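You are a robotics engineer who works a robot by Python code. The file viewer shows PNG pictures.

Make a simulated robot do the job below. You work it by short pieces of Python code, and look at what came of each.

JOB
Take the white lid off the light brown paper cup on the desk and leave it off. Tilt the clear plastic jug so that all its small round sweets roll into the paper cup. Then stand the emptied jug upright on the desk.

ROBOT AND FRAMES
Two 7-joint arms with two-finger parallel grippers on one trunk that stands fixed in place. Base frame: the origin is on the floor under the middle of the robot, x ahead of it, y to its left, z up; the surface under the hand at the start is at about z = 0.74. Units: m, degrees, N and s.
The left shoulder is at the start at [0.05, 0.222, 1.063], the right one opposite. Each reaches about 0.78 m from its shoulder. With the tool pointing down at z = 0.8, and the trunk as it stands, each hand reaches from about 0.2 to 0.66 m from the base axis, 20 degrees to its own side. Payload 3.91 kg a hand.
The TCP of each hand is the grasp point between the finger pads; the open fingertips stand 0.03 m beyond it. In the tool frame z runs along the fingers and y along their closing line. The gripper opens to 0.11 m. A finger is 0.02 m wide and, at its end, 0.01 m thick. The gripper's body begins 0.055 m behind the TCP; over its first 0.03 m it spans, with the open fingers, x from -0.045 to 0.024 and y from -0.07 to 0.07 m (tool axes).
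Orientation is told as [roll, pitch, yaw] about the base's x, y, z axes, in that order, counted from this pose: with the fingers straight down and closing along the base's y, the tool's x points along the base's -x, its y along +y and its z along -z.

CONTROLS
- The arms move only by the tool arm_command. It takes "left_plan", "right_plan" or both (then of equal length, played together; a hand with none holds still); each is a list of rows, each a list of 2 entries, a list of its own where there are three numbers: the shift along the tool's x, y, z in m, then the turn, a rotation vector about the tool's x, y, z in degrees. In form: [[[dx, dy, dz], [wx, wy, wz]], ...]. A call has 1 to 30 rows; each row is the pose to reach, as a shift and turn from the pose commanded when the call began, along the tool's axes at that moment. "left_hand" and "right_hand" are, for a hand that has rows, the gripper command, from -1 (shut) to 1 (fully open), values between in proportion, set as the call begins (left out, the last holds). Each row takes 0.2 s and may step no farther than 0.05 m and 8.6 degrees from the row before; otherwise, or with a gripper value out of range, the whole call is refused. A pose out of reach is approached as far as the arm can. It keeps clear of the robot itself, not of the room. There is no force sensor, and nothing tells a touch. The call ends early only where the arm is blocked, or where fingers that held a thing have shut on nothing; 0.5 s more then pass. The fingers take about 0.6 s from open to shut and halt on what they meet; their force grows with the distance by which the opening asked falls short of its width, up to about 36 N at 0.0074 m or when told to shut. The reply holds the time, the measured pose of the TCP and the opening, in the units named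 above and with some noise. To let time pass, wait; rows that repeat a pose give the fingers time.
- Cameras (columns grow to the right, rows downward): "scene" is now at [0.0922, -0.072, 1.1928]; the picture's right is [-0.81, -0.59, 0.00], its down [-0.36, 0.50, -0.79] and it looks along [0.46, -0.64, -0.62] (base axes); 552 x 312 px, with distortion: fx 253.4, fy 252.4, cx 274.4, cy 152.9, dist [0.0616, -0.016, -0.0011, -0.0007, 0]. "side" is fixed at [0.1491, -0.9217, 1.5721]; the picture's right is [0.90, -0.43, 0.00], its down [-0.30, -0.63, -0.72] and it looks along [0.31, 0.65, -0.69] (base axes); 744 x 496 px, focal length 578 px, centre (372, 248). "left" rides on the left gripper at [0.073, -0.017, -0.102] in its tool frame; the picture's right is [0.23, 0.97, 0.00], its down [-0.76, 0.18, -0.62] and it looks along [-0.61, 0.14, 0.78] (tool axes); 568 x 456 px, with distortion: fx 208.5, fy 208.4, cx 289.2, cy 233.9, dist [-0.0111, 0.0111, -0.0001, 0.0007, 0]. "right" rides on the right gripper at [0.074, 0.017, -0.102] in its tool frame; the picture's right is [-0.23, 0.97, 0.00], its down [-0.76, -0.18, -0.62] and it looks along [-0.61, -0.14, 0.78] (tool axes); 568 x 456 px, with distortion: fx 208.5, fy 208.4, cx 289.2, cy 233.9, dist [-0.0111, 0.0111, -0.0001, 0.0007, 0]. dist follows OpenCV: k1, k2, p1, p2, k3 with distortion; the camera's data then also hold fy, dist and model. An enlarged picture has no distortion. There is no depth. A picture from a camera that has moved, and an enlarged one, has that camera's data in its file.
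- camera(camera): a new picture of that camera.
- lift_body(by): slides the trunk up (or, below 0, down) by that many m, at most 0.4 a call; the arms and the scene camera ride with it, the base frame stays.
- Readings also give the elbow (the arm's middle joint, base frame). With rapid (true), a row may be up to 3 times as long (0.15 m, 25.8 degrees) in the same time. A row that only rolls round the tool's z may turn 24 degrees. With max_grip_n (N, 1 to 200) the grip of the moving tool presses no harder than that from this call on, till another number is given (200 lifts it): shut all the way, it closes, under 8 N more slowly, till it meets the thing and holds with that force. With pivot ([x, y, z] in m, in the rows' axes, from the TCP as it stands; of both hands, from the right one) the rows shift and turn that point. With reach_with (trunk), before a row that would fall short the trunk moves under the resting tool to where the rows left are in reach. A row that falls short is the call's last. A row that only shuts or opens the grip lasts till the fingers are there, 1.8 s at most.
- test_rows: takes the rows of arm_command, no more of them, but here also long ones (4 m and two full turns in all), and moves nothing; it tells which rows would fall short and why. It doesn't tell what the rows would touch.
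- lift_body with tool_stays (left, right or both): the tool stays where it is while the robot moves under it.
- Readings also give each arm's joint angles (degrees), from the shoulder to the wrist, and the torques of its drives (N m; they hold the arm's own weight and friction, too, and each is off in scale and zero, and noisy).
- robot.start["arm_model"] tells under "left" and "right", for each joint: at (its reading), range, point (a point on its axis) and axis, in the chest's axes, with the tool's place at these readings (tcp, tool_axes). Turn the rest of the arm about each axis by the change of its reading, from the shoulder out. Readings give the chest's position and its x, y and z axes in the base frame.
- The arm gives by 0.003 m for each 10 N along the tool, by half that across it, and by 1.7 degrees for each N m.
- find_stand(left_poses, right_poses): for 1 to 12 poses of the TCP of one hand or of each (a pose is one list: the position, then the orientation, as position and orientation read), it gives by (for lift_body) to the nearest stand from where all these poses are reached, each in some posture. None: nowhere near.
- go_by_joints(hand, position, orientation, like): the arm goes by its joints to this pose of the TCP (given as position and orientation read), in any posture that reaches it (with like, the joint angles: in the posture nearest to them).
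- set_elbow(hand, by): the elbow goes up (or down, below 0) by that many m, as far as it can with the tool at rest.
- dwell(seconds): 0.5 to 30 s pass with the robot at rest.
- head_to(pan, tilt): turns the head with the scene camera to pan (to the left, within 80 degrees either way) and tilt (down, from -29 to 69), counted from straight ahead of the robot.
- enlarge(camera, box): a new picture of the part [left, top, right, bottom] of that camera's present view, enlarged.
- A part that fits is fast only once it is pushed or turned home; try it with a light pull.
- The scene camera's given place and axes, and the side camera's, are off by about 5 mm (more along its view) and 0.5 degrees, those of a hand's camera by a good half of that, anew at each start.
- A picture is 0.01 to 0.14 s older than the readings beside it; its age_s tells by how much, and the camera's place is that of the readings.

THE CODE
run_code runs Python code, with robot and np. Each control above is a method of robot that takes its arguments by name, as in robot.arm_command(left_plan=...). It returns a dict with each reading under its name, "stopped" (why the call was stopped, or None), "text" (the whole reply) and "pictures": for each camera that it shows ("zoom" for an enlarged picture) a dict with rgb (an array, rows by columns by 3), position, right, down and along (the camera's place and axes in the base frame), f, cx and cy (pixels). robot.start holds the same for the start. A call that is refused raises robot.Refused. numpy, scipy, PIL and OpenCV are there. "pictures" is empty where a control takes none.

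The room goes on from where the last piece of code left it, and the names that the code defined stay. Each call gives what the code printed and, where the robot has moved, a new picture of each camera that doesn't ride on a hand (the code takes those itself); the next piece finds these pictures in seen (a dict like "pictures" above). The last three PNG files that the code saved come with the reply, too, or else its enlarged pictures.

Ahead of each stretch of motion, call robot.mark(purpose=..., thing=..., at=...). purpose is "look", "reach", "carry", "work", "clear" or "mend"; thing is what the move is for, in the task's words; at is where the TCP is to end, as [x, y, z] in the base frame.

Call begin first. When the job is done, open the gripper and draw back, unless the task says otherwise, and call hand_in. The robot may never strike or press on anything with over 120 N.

Request:
begin()

```text
The code runs in /workdir/runs/start0.
time: 0.0
left_position: [0.2784, -0.0395, 1.2299]
left_orientation: [-0.1, 0.1, 0.1]
left_grip_width: 0.1099
left_joint angles: [137.2, 2.1, -74.6, 71.7, -45.6, 115.2, -93.1]
left_joint torques: [7.93, 3.03, 2.9, -2.71, -0.03, 0.03, 0.0]
left_elbow: [0.2512, 0.2127, 1.2869]
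right_position: [0.345, -0.4064, 1.211]
right_orientation: [0.1, 0.0, 0.0]
right_grip_width: 0.1096
right_joint angles: [-6.6, 132.4, 30.4, 76.1, -49.7, 115.2, -170.2]
right_joint torques: [6.21, 7.71, 3.88, -2.63, -0.1, -0.1, 0.07]
right_elbow: [0.0925, -0.4354, 1.265]
trunk travel left (down, up): [-0.305, 0.178]
chest position: [0.0002, -0.0, 1.0619]
chest axes: [[1.0, 0.0, 0.0], [0.0, 1.0, 0.0], [0.0, 0.0, 1.0]]
head pan, tilt: [-54.1, 38.2]
at 0 s; pictures: scene, side
```

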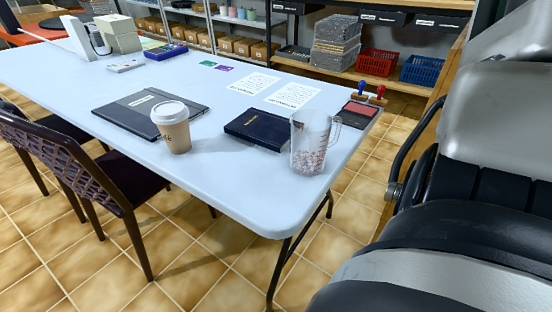

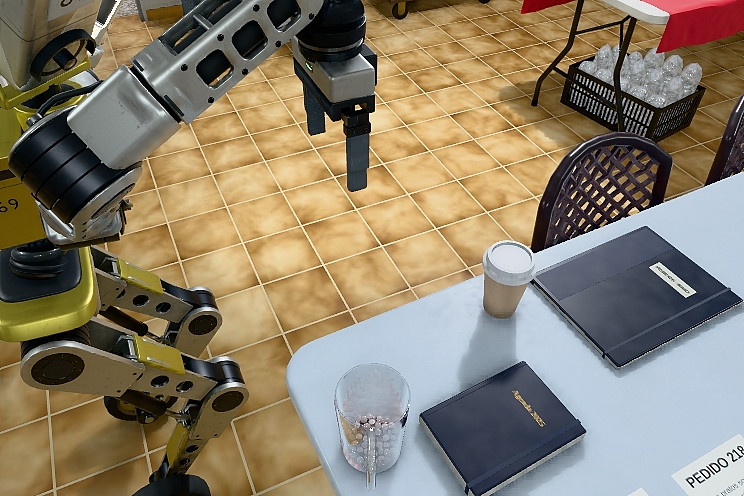

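```python
from PIL import Image
import cv2, json
print(robot.start.keys())
for k,v in robot.start['pictures'].items():
    print(k,{a:b for a,b in v.items() if a!='rgb'})
print(json.dumps(robot.start['arm_model'],default=lambda x: np.asarray(x).tolist()))
z1=robot.enlarge(camera='side',box=[455,225,575,335])
z2=robot.enlarge(camera='side',box=[305,350,445,496])
z3=robot.enlarge(camera='scene',box=[135,90,215,165])
for i,z in enumerate([z1,z2,z3]):
    p=z['pictures']['zoom']; print({a:b for a,b in p.items() if a!='rgb'},p['rgb'].shape)
```

```text
dict_keys(['stopped', 'text', 'time', 'left_position', 'left_orientation', 'left_grip_width', 'left_joint angles', 'left_joint torques', 'left_elbow', 'right_position', 'right_orientation', 'right_grip_width', 'right_joint angles', 'right_joint torques', 'right_elbow', 'trunk travel left (down, up)', 'chest position', 'chest axes', 'head pan, tilt', 'pictures', 'arm_model'])
scene {'position': array([ 0.0922, -0.072 ,  1.1928]), 'right': array([-0.8103, -0.586 ,  0.    ]), 'down': array([-0.3626,  0.5013, -0.7856]), 'along': array([ 0.4604, -0.6366, -0.6187]), 'f': 253.4, 'cx': 274.4, 'cy': 152.9, 'fy': 252.4, 'dist': array([ 0.0616, -0.016 , -0.0011, -0.0007,  0.    ]), 'model': 'radial', 'age_s': 0.113}
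right {'position': array([ 0.2707, -0.39  ,  1.3139]), 'right': array([0.2259, 0.9741, 0.0019]), 'down': array([ 0.7614, -0.1778,  0.6234]), 'along': array([ 0.6077, -0.1394, -0.7818]), 'f': 208.5, 'cx': 289.2, 'cy': 233.9, 'fy': 208.4, 'dist': array([-0.0111,  0.0111, -0.0001,  0.0007,  0.    ]), 'model': 'radial', 'age_s': 0.095}
left {'position': array([ 0.203 , -0.0573,  1.3314]), 'right': array([-2.281e-01,  9.736e-01, -9.000e-04]), 'down': array([0.7627, 0.1793, 0.6215]), 'along': array([ 0.6053,  0.1411, -0.7834]), 'f': 208.5, 'cx': 289.2, 'cy': 233.9, 'fy': 208.4, 'dist': array([-0.0111,  0.0111, -0.0001,  0.0007,  0.    ]), 'model': 'radial', 'age_s': 0.122}
side {'position': array([ 0.1491, -0.9217,  1.5721]), 'right': array([ 0.9042, -0.4272,  0.    ]), 'down': array([-0.2961, -0.6268, -0.7208]), 'along': array([ 0.3079,  0.6517, -0.6932]), 'f': 578.1, 'cx': 372.0, 'cy': 248.0, 'age_s': 0.116}
{"left": {"at": [137.23, 2.08, -74.6, 71.74, -45.64, 115.16, -93.09], "range": [[-66.0, 170.0], [-23.0, 147.0], [-147.0, 147.0], [2.0, 144.0], [-164.0, 164.0], [-115.0, 115.0], [-172.0, 172.0]], "point": [[0.05, 0.1578, 0.0], [0.05, 0.2222, 0.0], [0.1106, 0.2255, 0.0655], [0.2485, 0.2138, 0.2225], [0.2671, 0.1372, 0.2743], [0.2769, -0.0397, 0.3576], [0.2768, -0.0398, 0.3026]], "axis": [[0.0, -1.0, 0.0], [-0.7341, 0.0, 0.679], [-0.6786, -0.0363, -0.7336], [0.7143, -0.2654, -0.6476], [-0.05, 0.9036, -0.4255], [0.9985, 0.0549, -0.0007], [0.0007, 0.0004, 1.0]], "slides": [false, false, false, false, false, false, false], "tcp": [0.2767, -0.0398, 0.1676], "tool_axes": [[-1.0, -0.001, 0.0007], [-0.001, 1.0, -0.0004], [-0.0007, -0.0004, -1.0]]}, "right": {"at": [-6.6, 132.4, 30.43, 76.1, -49.7, 115.16, -170.22], "range": [[-66.0, 170.0], [-23.0, 147.0], [-147.0, 147.0], [2.0, 144.0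], [-164.0, 164.0], [-115.0, 115.0], [-172.0, 172.0]], "point": [[0.05, -0.1578, 0.0], [0.05, -0.2222, 0.0], [0.0569, -0.2882, 0.0598], [0.0911, -0.4352, 0.2048], [0.1704, -0.437, 0.2557], [0.3451, -0.4068, 0.339], [0.3451, -0.4067, 0.284]], "axis": [[0.0, -1.0, 0.0], [-0.9934, 0.0, 0.115], [0.0775, -0.7385, 0.6698], [-0.4299, 0.5814, 0.6908], [0.8918, 0.154, 0.4254], [-0.1706, 0.9853, 0.0009], [0.0001, 0.0009, -1.0]], "slides": [false, false, false, false, false, false, false], "tcp": [0.3451, -0.4066, 0.149], "tool_axes": [[-1.0, -0.0008, -0.0001], [-0.0008, 1.0, 0.0009], [0.0001, 0.0009, -1.0]]}}
{'position': array([ 0.1491, -0.9217,  1.5721]), 'right': array([ 0.9042, -0.4272,  0.    ]), 'down': array([-0.2961, -0.6268, -0.7208]), 'along': array([ 0.3079,  0.6517, -0.6932]), 'f': 2606.5, 'cx': -272.8, 'cy': 103.7, 'age_s': 0.116} (496, 744, 3)
{'position': array([ 0.1491, -0.9217,  1.5721]), 'right': array([ 0.9042, -0.4272,  0.    ]), 'down': array([-0.2961, -0.6268, -0.7208]), 'along': array([ 0.3079,  0.6517, -0.6932]), 'f': 1963.8, 'cx': 361.8, 'cy': -346.5, 'age_s': 0.116} (496, 744, 3)
{'position': array([ 0.0922, -0.072 ,  1.1928]), 'right': array([-0.8103, -0.586 ,  0.    ]), 'down': array([-0.3626,  0.5013, -0.7856]), 'along': array([ 0.4604, -0.6366, -0.6187]), 'f': 1065.5, 'cx': 687.7, 'cy': 263.4, 'age_s': 0.113} (315, 552, 3)
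at 0 s; pictures: 002_zoom.png, 003_zoom.png, 004_zoom.png
```

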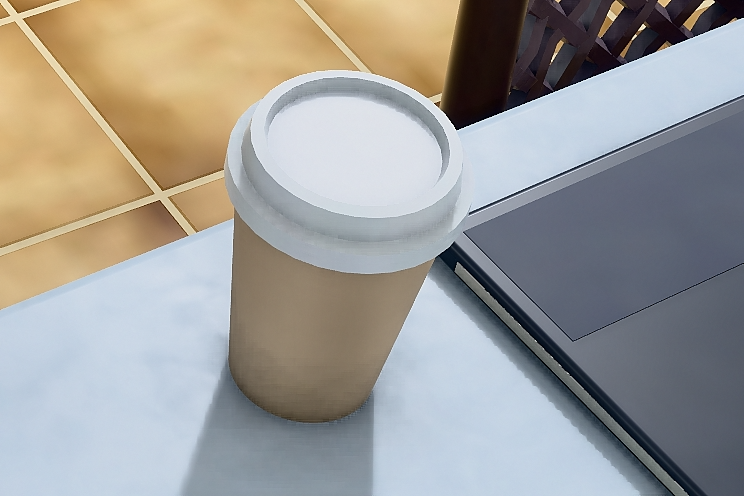

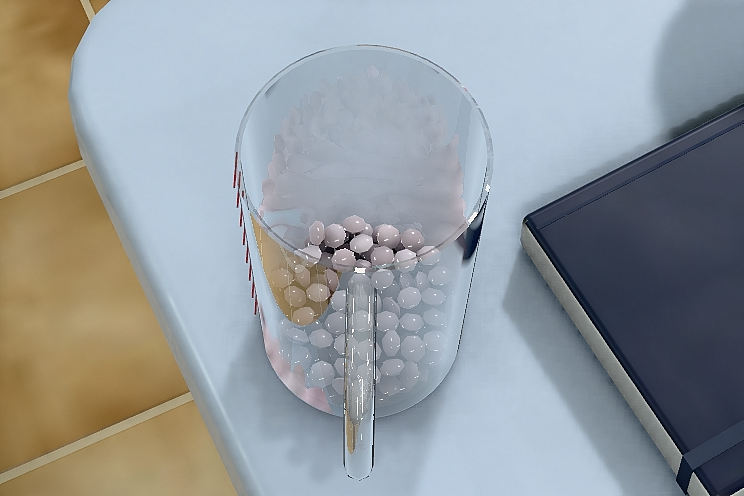

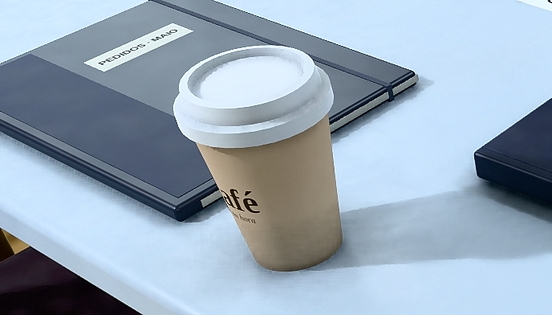

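```python
Z1,Z2,Z3=[z['pictures']['zoom'] for z in (z1,z2,z3)]
Z4=robot.enlarge(camera='scene',box=[275,100,355,185])['pictures']['zoom']
print({a:b for a,b in Z4.items() if a!='rgb'},Z4['rgb'].shape)
def save(p,name,s=1):
    im=Image.fromarray(p['rgb'] if isinstance(p,dict) else p)
    if s!=1: im=im.resize((int(im.width*s),int(im.height*s)),Image.LANCZOS)
    im.save(name)
save(Z4,'a.png',2)
save(robot.start['pictures']['right'],'b.png',2)
save(robot.start['pictures']['left'],'c.png',2)
```

```text
{'position': array([ 0.0922, -0.072 ,  1.1928]), 'right': array([-0.8103, -0.586 ,  0.    ]), 'down': array([-0.3626,  0.5013, -0.7856]), 'along': array([ 0.4604, -0.6366, -0.6187]), 'f': 935.8, 'cx': 126.8, 'cy': 195.4, 'age_s': 0.113} (315, 552, 3)
at 0 s; pictures: a.png, b.png, c.png
```

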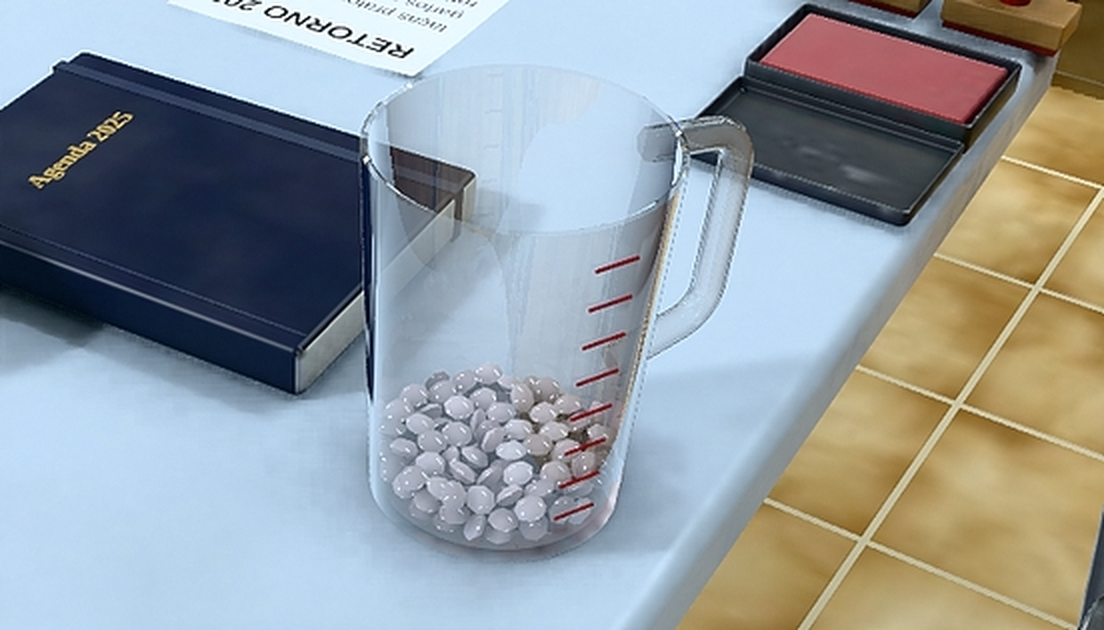

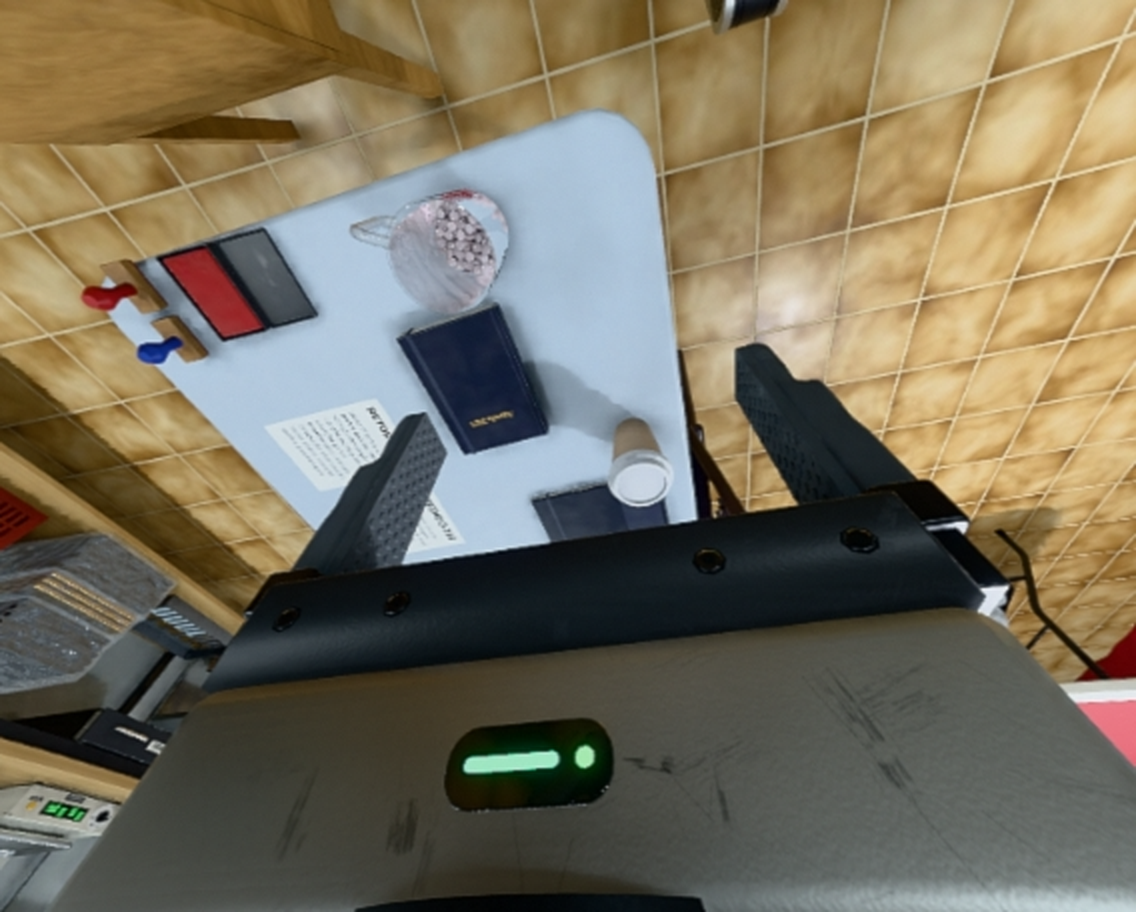

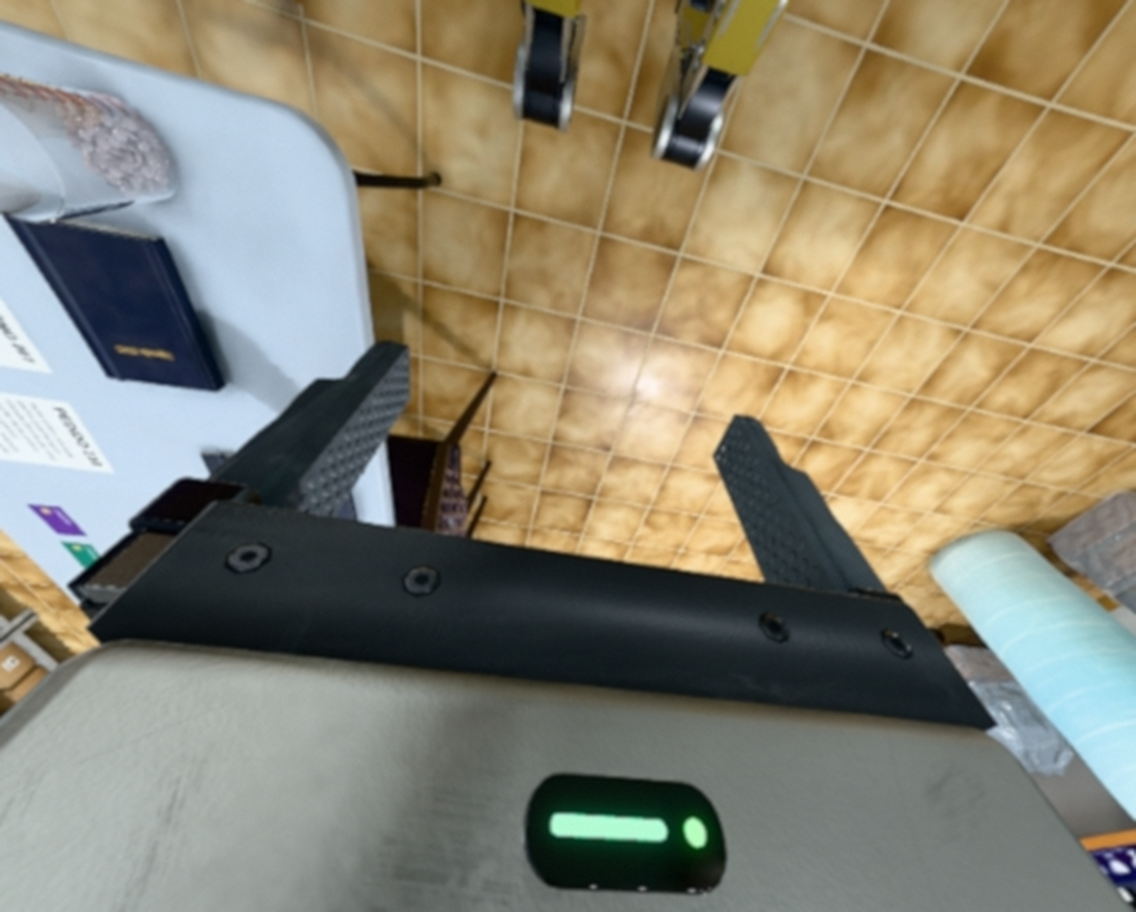

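```python
Z5=robot.enlarge(camera='right',box=[280,195,360,265])['pictures']['zoom']
Z6=robot.enlarge(camera='right',box=[165,80,270,170])['pictures']['zoom']
Z7=robot.enlarge(camera='left',box=[0,10,130,130])['pictures']['zoom']
for Z in (Z5,Z6,Z7): print({a:b for a,b in Z.items() if a!='rgb'},Z['rgb'].shape)
save(Z5,'a.png',2);save(Z6,'b.png',2);save(Z7,'c.png',2)
def ray(p,u,v):
    fx=p['f']; fy=p.get('fy',fx)
    if 'dist' in p and p['dist'] is not None:
        K=np.array([[fx,0,p['cx']],[0,fy,p['cy']],[0,0,1]])
        x,y=cv2.undistortPoints(np.array([[[u,v]]],float),K,np.array(p['dist']))[0,0]
    else:
        x=(u-p['cx'])/fx;y=(v-p['cy'])/fy
    d=np.array(p['along'])+x*np.array(p['right'])+y*np.array(p['down'])
    return np.array(p['position'],float),d/np.linalg.norm(d)
def onz(p,u,v,z):
    o,d=ray(p,u,v); return o+d*(z-o[2])/d[2]
def proj(p,X):
    X=np.atleast_2d(np.array(X,float))-np.array(p['position'])
    zc=X@np.array(p['along']); x=X@np.array(p['right'])/zc; y=X@np.array(p['down'])/zc
    if 'dist' in p and p['dist'] is not None:
        k1,k2,p1,p2,k3=p['dist']; r2=x*x+y*y; s=1+k1*r2+k2*r2**2+k3*r2**3
        x,y=x*s+2*p1*x*y+p2*(r2+2*x*x), y*s+p1*(r2+2*y*y)+2*p2*x*y
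    return np.c_[p['cx']+p['f']*x,p['cy']+p.get('fy',p['f'])*y]
def tri(obs):
    A=np.zeros((3,3));b=np.zeros(3);rs=[]
    for p,u,v in obs:
        o,d=ray(p,u,v);M=np.eye(3)-np.outer(d,d);A+=M;b+=M@o;rs.append((o,M))
    X=np.linalg.solve(A,b)
    return X,[round(float(np.linalg.norm(M@(X-o))),4) for o,M in rs]
np.set_printoptions(precision=4,suppress=True)
print(tri([(Z1,357,143),(Z3,250,77)]))
```

```text
{'position': array([ 0.2707, -0.39  ,  1.3139]), 'right': array([0.2259, 0.9741, 0.0019]), 'down': array([ 0.7614, -0.1778,  0.6234]), 'along': array([ 0.6077, -0.1394, -0.7818]), 'f': 1348.9, 'cx': 84.5, 'cy': 251.7, 'age_s': 0.095} (453, 568, 3)
{'position': array([ 0.2707, -0.39  ,  1.3139]), 'right': array([0.2259, 0.9741, 0.0019]), 'down': array([ 0.7614, -0.1778,  0.6234]), 'along': array([ 0.6077, -0.1394, -0.7818]), 'f': 1044.6, 'cx': 644.5, 'cy': 773.4, 'age_s': 0.095} (453, 568, 3)
{'position': array([ 0.203 , -0.0573,  1.3314]), 'right': array([-2.281e-01,  9.736e-01, -9.000e-04]), 'down': array([0.7627, 0.1793, 0.6215]), 'along': array([ 0.6053,  0.1411, -0.7834]), 'f': 789.5, 'cx': 1109.3, 'cy': 837.6, 'age_s': 0.122} (453, 568, 3)
(array([ 0.6618, -0.3914,  0.876 ]), [0.003, 0.003])
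at 0 s; pictures: a.png, b.png, c.png
```

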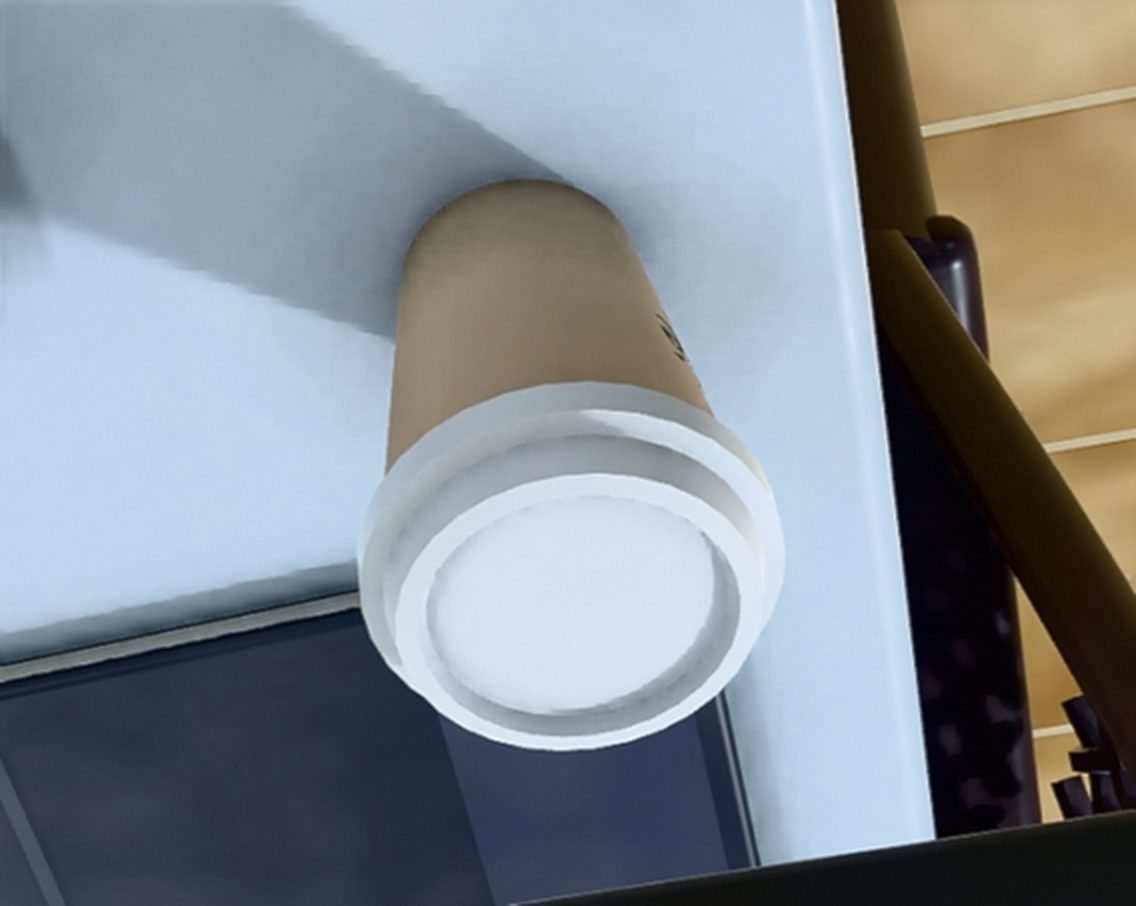

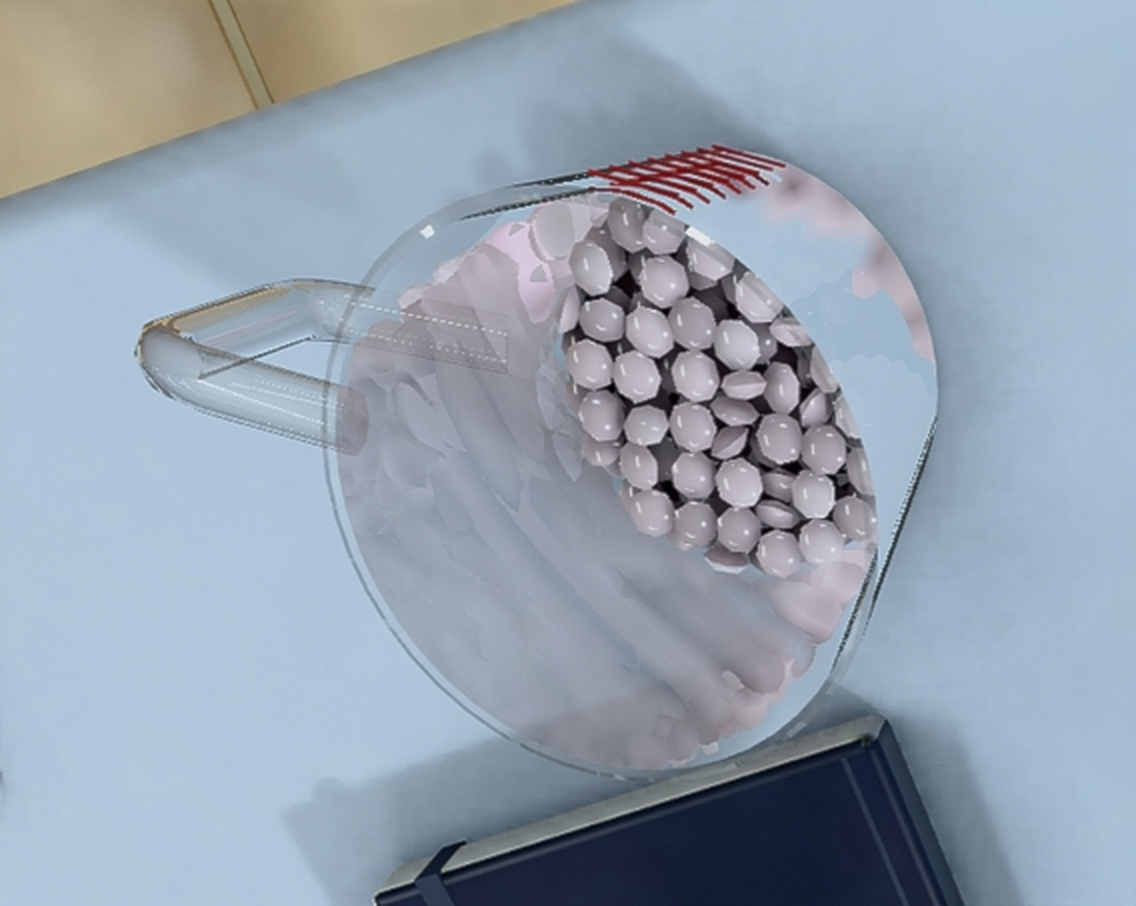

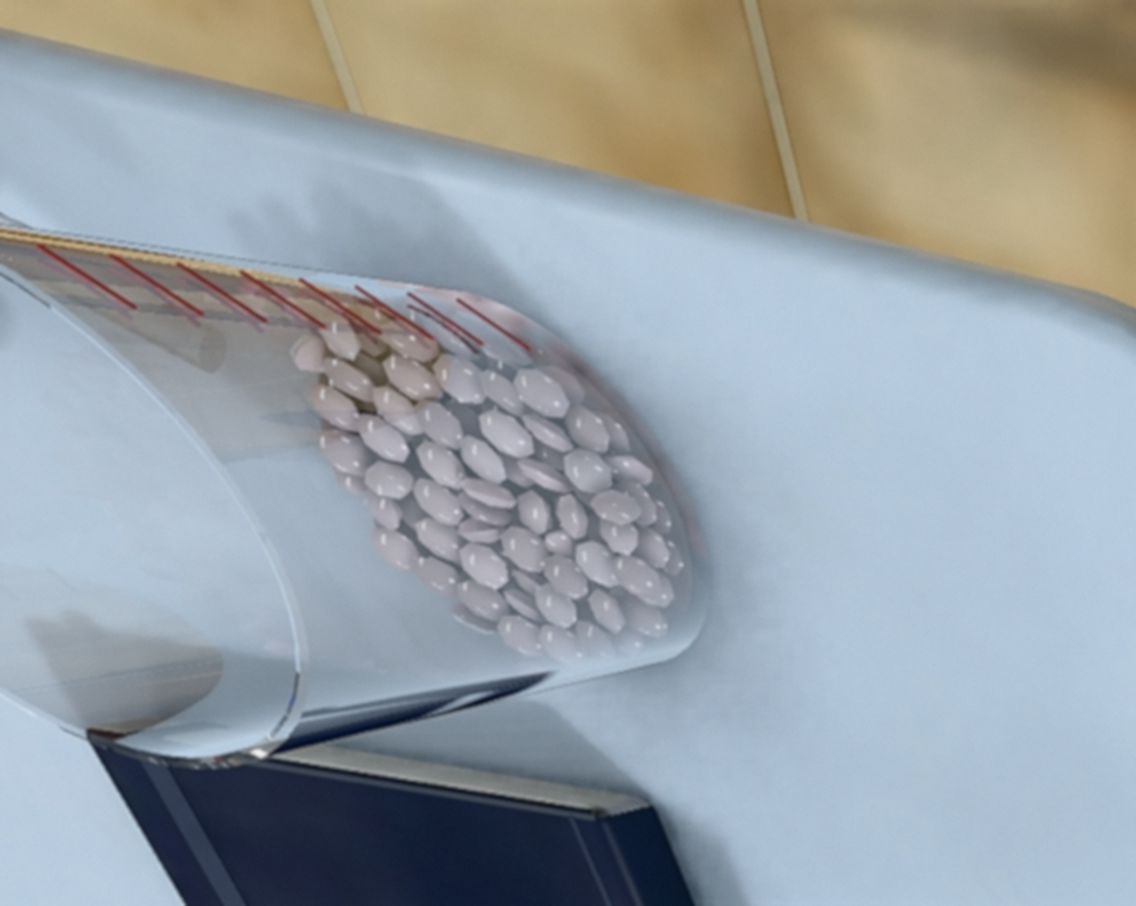

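```python
from scipy.optimize import least_squares
from scipy.spatial.transform import Rotation as Rot
def fitc(obs,x0,fixz=None):
    def res(x):
        z=x[2] if fixz is None else fixz
        r=[]
        for p,pts in obs:
            for u,v in pts:
                X=onz(p,u,v,z); r.append(np.hypot(X[0]-x[0],X[1]-x[1])-x[3])
        return np.array(r)
    s=least_squares(res,x0); x=s.x.copy()
    if fixz is not None: x[2]=fixz
    return x,round(float(np.sqrt(np.mean(s.fun**2))),4)
h=lambda L:[(u/2,v/2) for u,v in L]
l1=[(251,127),(262,100),(296,77),(335,70),(380,75),(420,93),(450,122),(463,158),(455,186),(420,209),(375,217),(325,208),(280,183),(257,152)]
l5=h([(396,625),(410,570),(460,515),(530,482),(600,474),(680,492),(735,545),(748,600),(725,665),(660,725),(570,750),(480,735),(420,690)])
l3=[(180,84),(195,63),(230,49),(270,45),(303,52),(317,68),(310,87),(280,103),(240,110),(200,104)]
x0=[.66,-.39,.876,.035]
print('lid top',fitc([(Z1,l1),(Z5,l5),(Z3,l3)],x0), fitc([(Z1,l1),(Z5,l5)],x0),fitc([(Z3,l3),(Z5,l5)],x0))
for Z,l in ((Z1,l1),(Z5,l5),(Z3,l3)): print(fitc([(Z,l)],x0,0.876))
b1=[(229,360),(236,383),(256,405),(285,419),(315,422),(345,416),(368,399)]
b5=h([(403,262),(425,222),(470,192),(525,179),(575,186),(612,213)])
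b3=[(254,257),(270,269),(295,271),(320,264),(338,251),(343,240)]
print('cup foot',fitc([(Z1,b1),(Z5,b5),(Z3,b3)],[.66,-.39,.74,.03]))
for Z,l in ((Z1,b1),(Z5,b5),(Z3,b3)): print(fitc([(Z,l)],[.66,-.39,.74,.03],0.74))
# skirt lower edge
s1=[(226,187),(238,214),(270,245),(310,265),(360,274),(405,270),(440,254),(462,230)]
s5=h([(385,472),(430,428),(490,396),(570,381),(650,390),(712,418),(755,460)])
s3=[(178,127),(195,142),(230,149),(270,144),(305,130),(328,113)]
print('skirt low',fitc([(Z1,s1),(Z5,s5),(Z3,s3)],[.66,-.39,.85,.045]))
j2=[(236,155),(245,115),(275,75),(320,51),(365,44),(415,54),(460,85),(486,125),(493,165),(484,205),(455,243),(410,265),(320,262),(275,238),(246,198)]
j6=h([(323,420),(340,325),(395,245),(470,198),(620,197),(700,236),(790,325),(850,425),(878,540),(845,670),(770,745),(660,780),(560,765),(450,700),(375,600),(335,505)])
j4=h([(361,140),(385,100),(440,72),(510,64),(590,74),(655,105),(688,150),(675,192),(620,222),(540,234),(460,222),(395,192)])
print('jug rim',fitc([(Z2,j2),(Z6,j6),(Z4,j4)],[.3,-.6,.89,.05]))
for Z,l in ((Z2,j2),(Z6,j6),(Z4,j4)): print(fitc([(Z,l)],[.3,-.6,.89,.05],0.89))
jb2=[(266,360),(285,388),(320,410),(390,414),(425,398),(452,366)]
jb6=h([(730,146),(790,165),(860,212),(910,280),(936,360)])
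jb4=h([(372,497),(400,532),(450,555),(510,563),(570,551),(610,522)])
jb7=h([(490,293),(560,345),(640,430),(695,520),(708,590),(690,645)])
print('jug foot',fitc([(Z2,jb2),(Z6,jb6),(Z4,jb4),(Z7,jb7)],[.3,-.6,.74,.05]))
for Z,l in ((Z2,jb2),(Z6,jb6),(Z4,jb4),(Z7,jb7)): print(fitc([(Z,l)],[.3,-.6,.74,.05],0.74))
```

```text
lid top (array([ 0.6625, -0.3898,  0.8753,  0.04  ]), 0.0031) (array([ 0.6616, -0.3903,  0.8784,  0.0389]), 0.0019) (array([ 0.6617, -0.3917,  0.8743,  0.0401]), 0.0025)
(array([ 0.6656, -0.388 ,  0.876 ,  0.0395]), 0.0003)
(array([ 0.6612, -0.3908,  0.876 ,  0.0384]), 0.0007)
(array([ 0.6574, -0.3911,  0.876 ,  0.0419]), 0.0017)
cup foot (array([ 0.6606, -0.3898,  0.7433,  0.028 ]), 0.0025)
(array([ 0.6677, -0.3845,  0.74  ,  0.03  ]), 0.0002)
(array([ 0.6658, -0.3892,  0.74  ,  0.03  ]), 0.0002)
(array([ 0.6631, -0.3951,  0.74  ,  0.0303]), 0.0002)
skirt low (array([ 0.6628, -0.3892,  0.8503,  0.0449]), 0.0017)
jug rim (array([ 0.3297, -0.5371,  0.8871,  0.0511]), 0.0028)
(array([ 0.3312, -0.539 ,  0.89  ,  0.051 ]), 0.0006)
(array([ 0.3308, -0.5339,  0.89  ,  0.05  ]), 0.0004)
(array([ 0.3224, -0.5355,  0.89  ,  0.0513]), 0.0004)
jug foot (array([ 0.3284, -0.5375,  0.7489,  0.0446]), 0.0028)
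(array([-161.3436, -305.5896,    0.74  ,  345.2201]), 0.0093)
(array([ 0.3333, -0.5393,  0.74  ,  0.0473]), 0.0002)
(array([ 0.3279, -0.5487,  0.74  ,  0.047 ]), 0.0002)
(array([ 0.3351, -0.5516,  0.74  ,  0.0493]), 0.0008)
at 0 s; pictures: none, as the robot has not moved
```

```python
P0=robot.start['pictures']
def topview(p,z,x0=0.0,x1=1.1,y0=-1.05,y1=-0.1,s=700):
    xs=np.arange(x0,x1,1/s); ys=np.arange(y1,y0,-1/s)
    X,Y=np.meshgrid(xs,ys); Q=np.c_[X.ravel(),Y.ravel(),np.full(X.size,z)]
    uv=proj(p,Q).astype(np.float32)
    bad=((Q-p['position'])@p['along'])<0.15
    uv[bad]=-5
    im=cv2.remap(p['rgb'],uv[:,0].reshape(X.shape),uv[:,1].reshape(X.shape),cv2.INTER_CUBIC)
    for x in np.arange(np.ceil(x0*10)/10,x1,0.1):
        c=int((x-x0)*s); cv2.line(im,(c,0),(c,im.shape[0]),(0,255,0),1); cv2.putText(im,'%.1f'%x,(c+2,12),0,0.4,(255,0,0),1)
    for y in np.arange(np.ceil(y0*10)/10,y1,0.1):
        r=int((y1-y)*s); cv2.line(im,(0,r),(im.shape[1],r),(0,255,0),1); cv2.putText(im,'%.1f'%y,(2,r-2),0,0.4,(255,0,0),1)
    return im
save(topview(P0['side'],0.744),'a.png');save(topview(P0['right'],0.744),'b.png');save(topview(P0['scene'],0.744),'c.png')
# handle points
print('handle top attach',tri([(Z2,360,278),(Z6,335/2,418/2),(Z4,655/2,143/2)]))
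print('handle outer corner',tri([(Z2,359,462),(Z6,165/2,355/2),(Z4,735/2,140/2)]))
print('book corner',tri([(Z2,524,218),(Z6,884/2,716/2),(Z4,299/2,350/2),(Z7,600/2,815/2)]))
```

```text
handle top attach (array([ 0.3051, -0.5818,  0.8763]), [0.0046, 0.0022, 0.0067])
handle outer corner (array([ 0.2885, -0.6287,  0.85  ]), [0.0066, 0.0094, 0.0072])
book corner (array([ 0.4105, -0.5318,  0.7717]), [0.0036, 0.0064, 0.0054, 0.0038])
at 0 s; pictures: a.png, b.png, c.png
```

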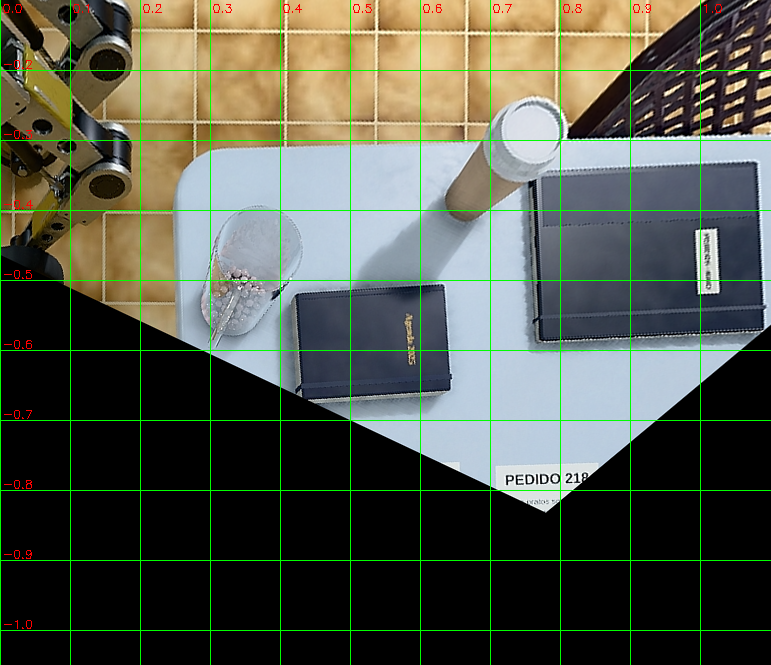

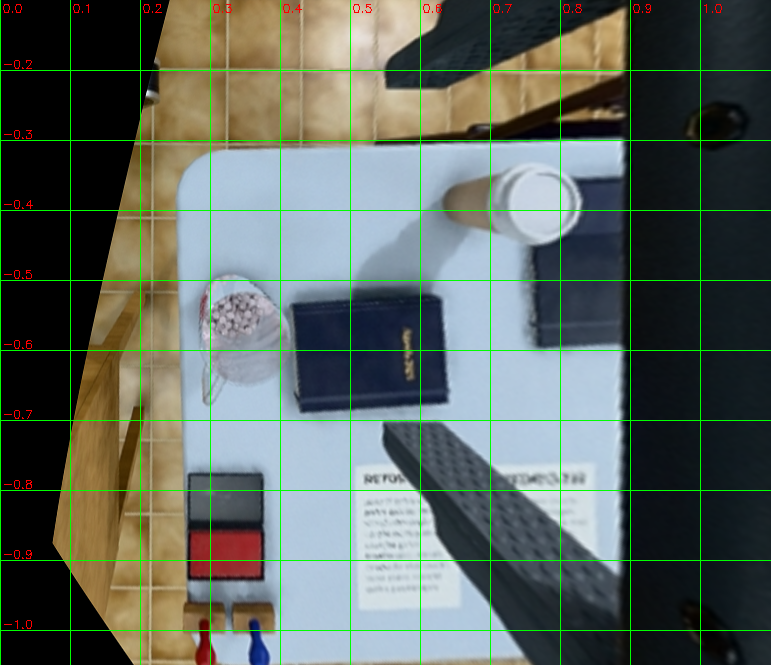

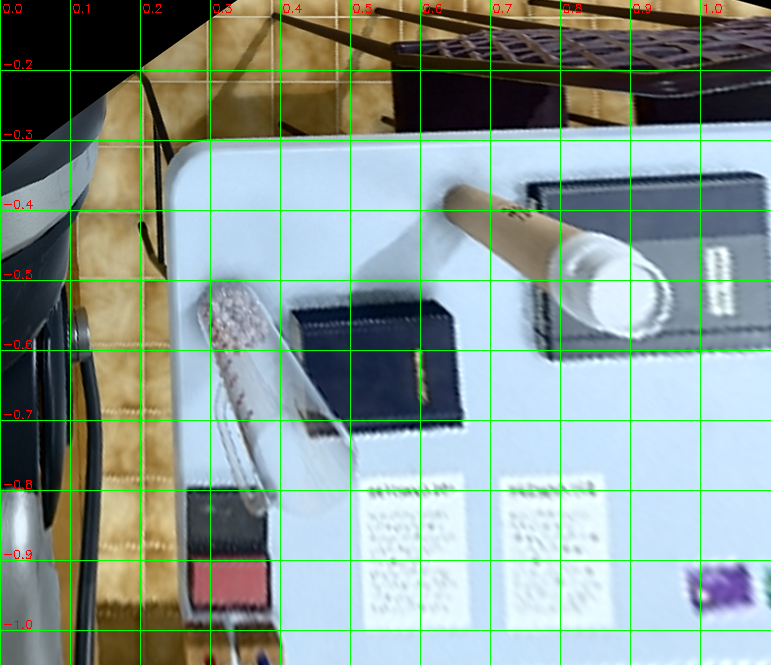

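```python
A1=robot.enlarge(camera='scene',box=[205,62,395,162])['pictures']['zoom']
A2=robot.enlarge(camera='right',box=[70,100,290,280])['pictures']['zoom']
A3=robot.enlarge(camera='side',box=[404,216,744,496])['pictures']['zoom']
A4=robot.enlarge(camera='left',box=[0,95,150,275])['pictures']['zoom']
save(A1,'a.png',2);save(A2,'b.png',2);save(A3,'c.png',2)
```

```text
at 0 s; pictures: a.png, b.png, c.png
```

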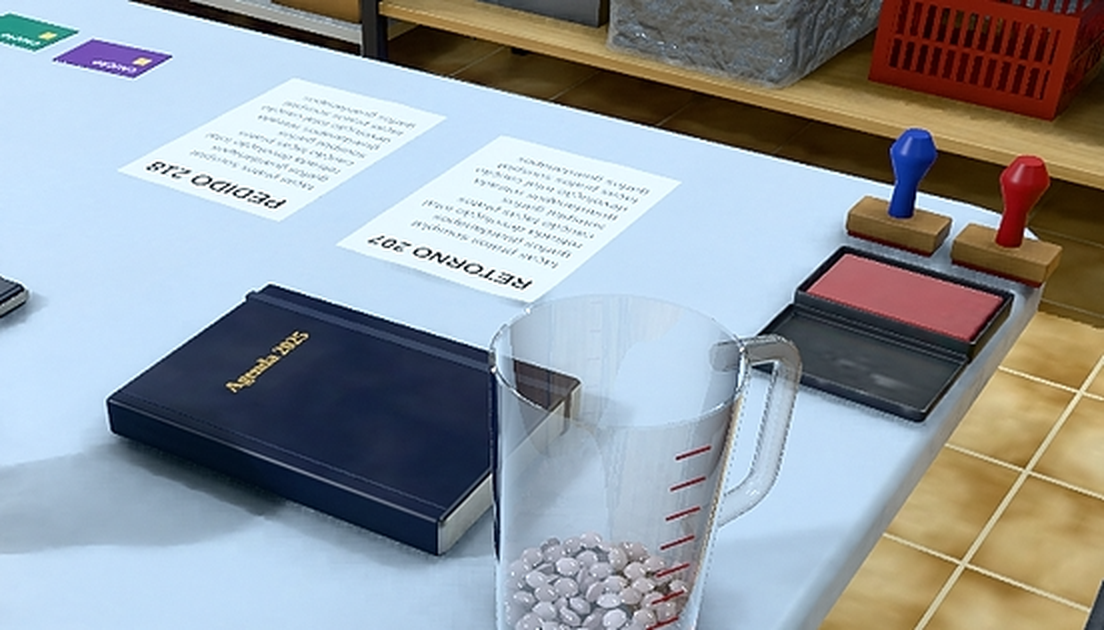

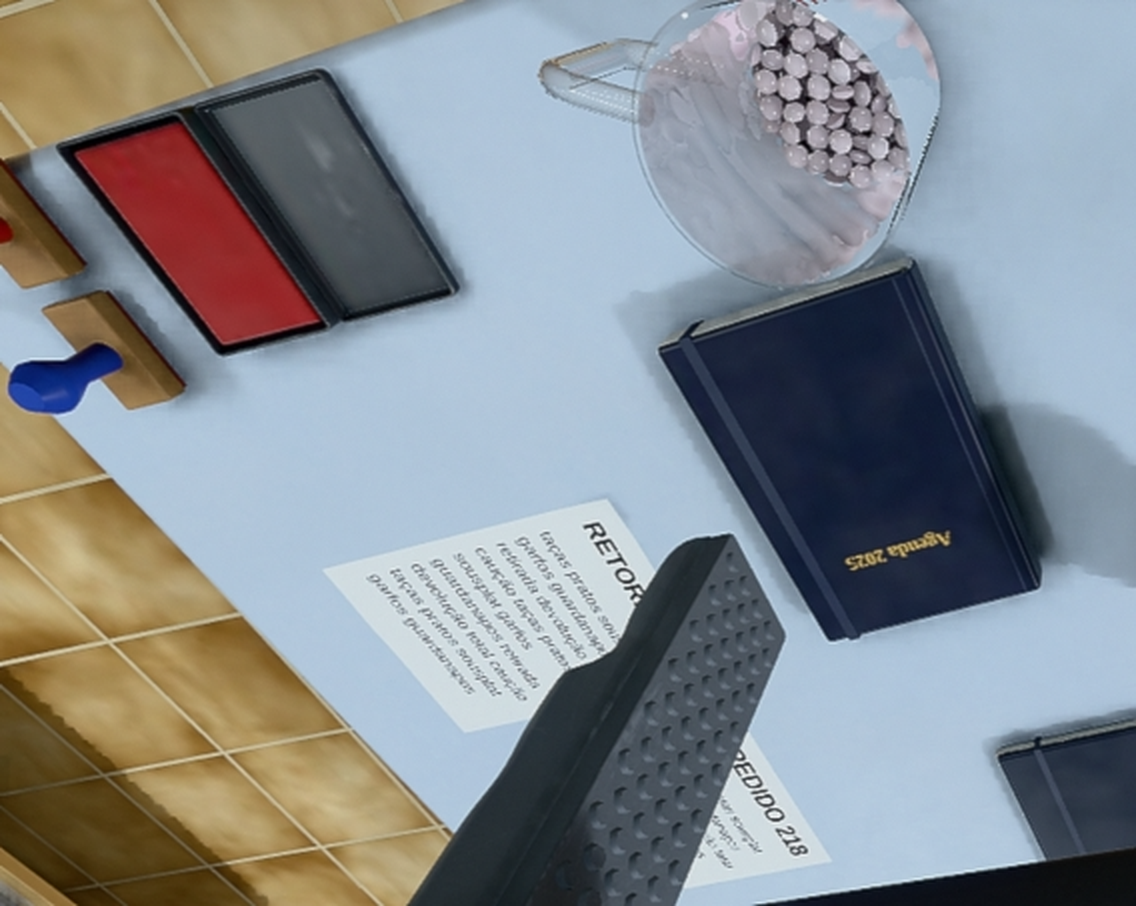

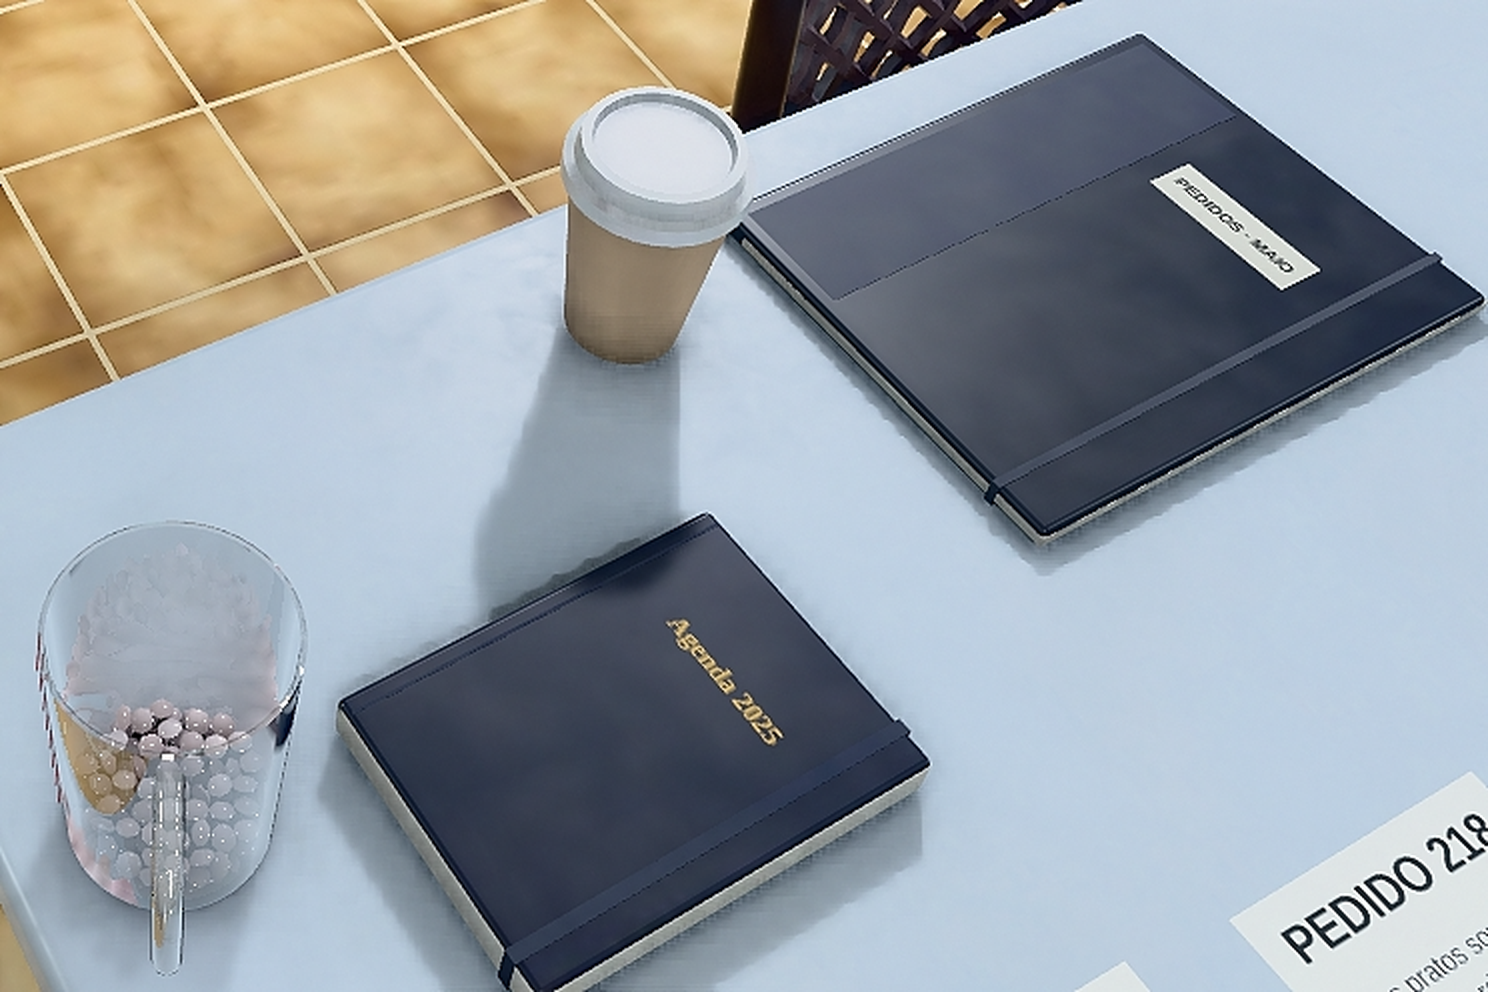

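```python
save(A4,'a.png',2)
def floorview(p,x0=-0.4,x1=2.4,y0=-1.2,y1=2.0,s=180):
    xs=np.arange(x0,x1,1/s); ys=np.arange(y1,y0,-1/s)
    X,Y=np.meshgrid(xs,ys); Q=np.c_[X.ravel(),Y.ravel(),np.zeros(X.size)]
    uv=proj(p,Q).astype(np.float32)
    d=(Q-p['position']); bad=(d@p['along'])/np.linalg.norm(d,axis=1)<0.45
    uv[bad]=-5
    return cv2.remap(p['rgb'],uv[:,0].reshape(X.shape),uv[:,1].reshape(X.shape),cv2.INTER_CUBIC)
f=[floorview(P0[k]) for k in ('side','scene','right','left')]
save(np.vstack([np.hstack(f[:2]),np.hstack(f[2:])]),'b.png')
```

```text
at 0 s; pictures: a.png, b.png
```

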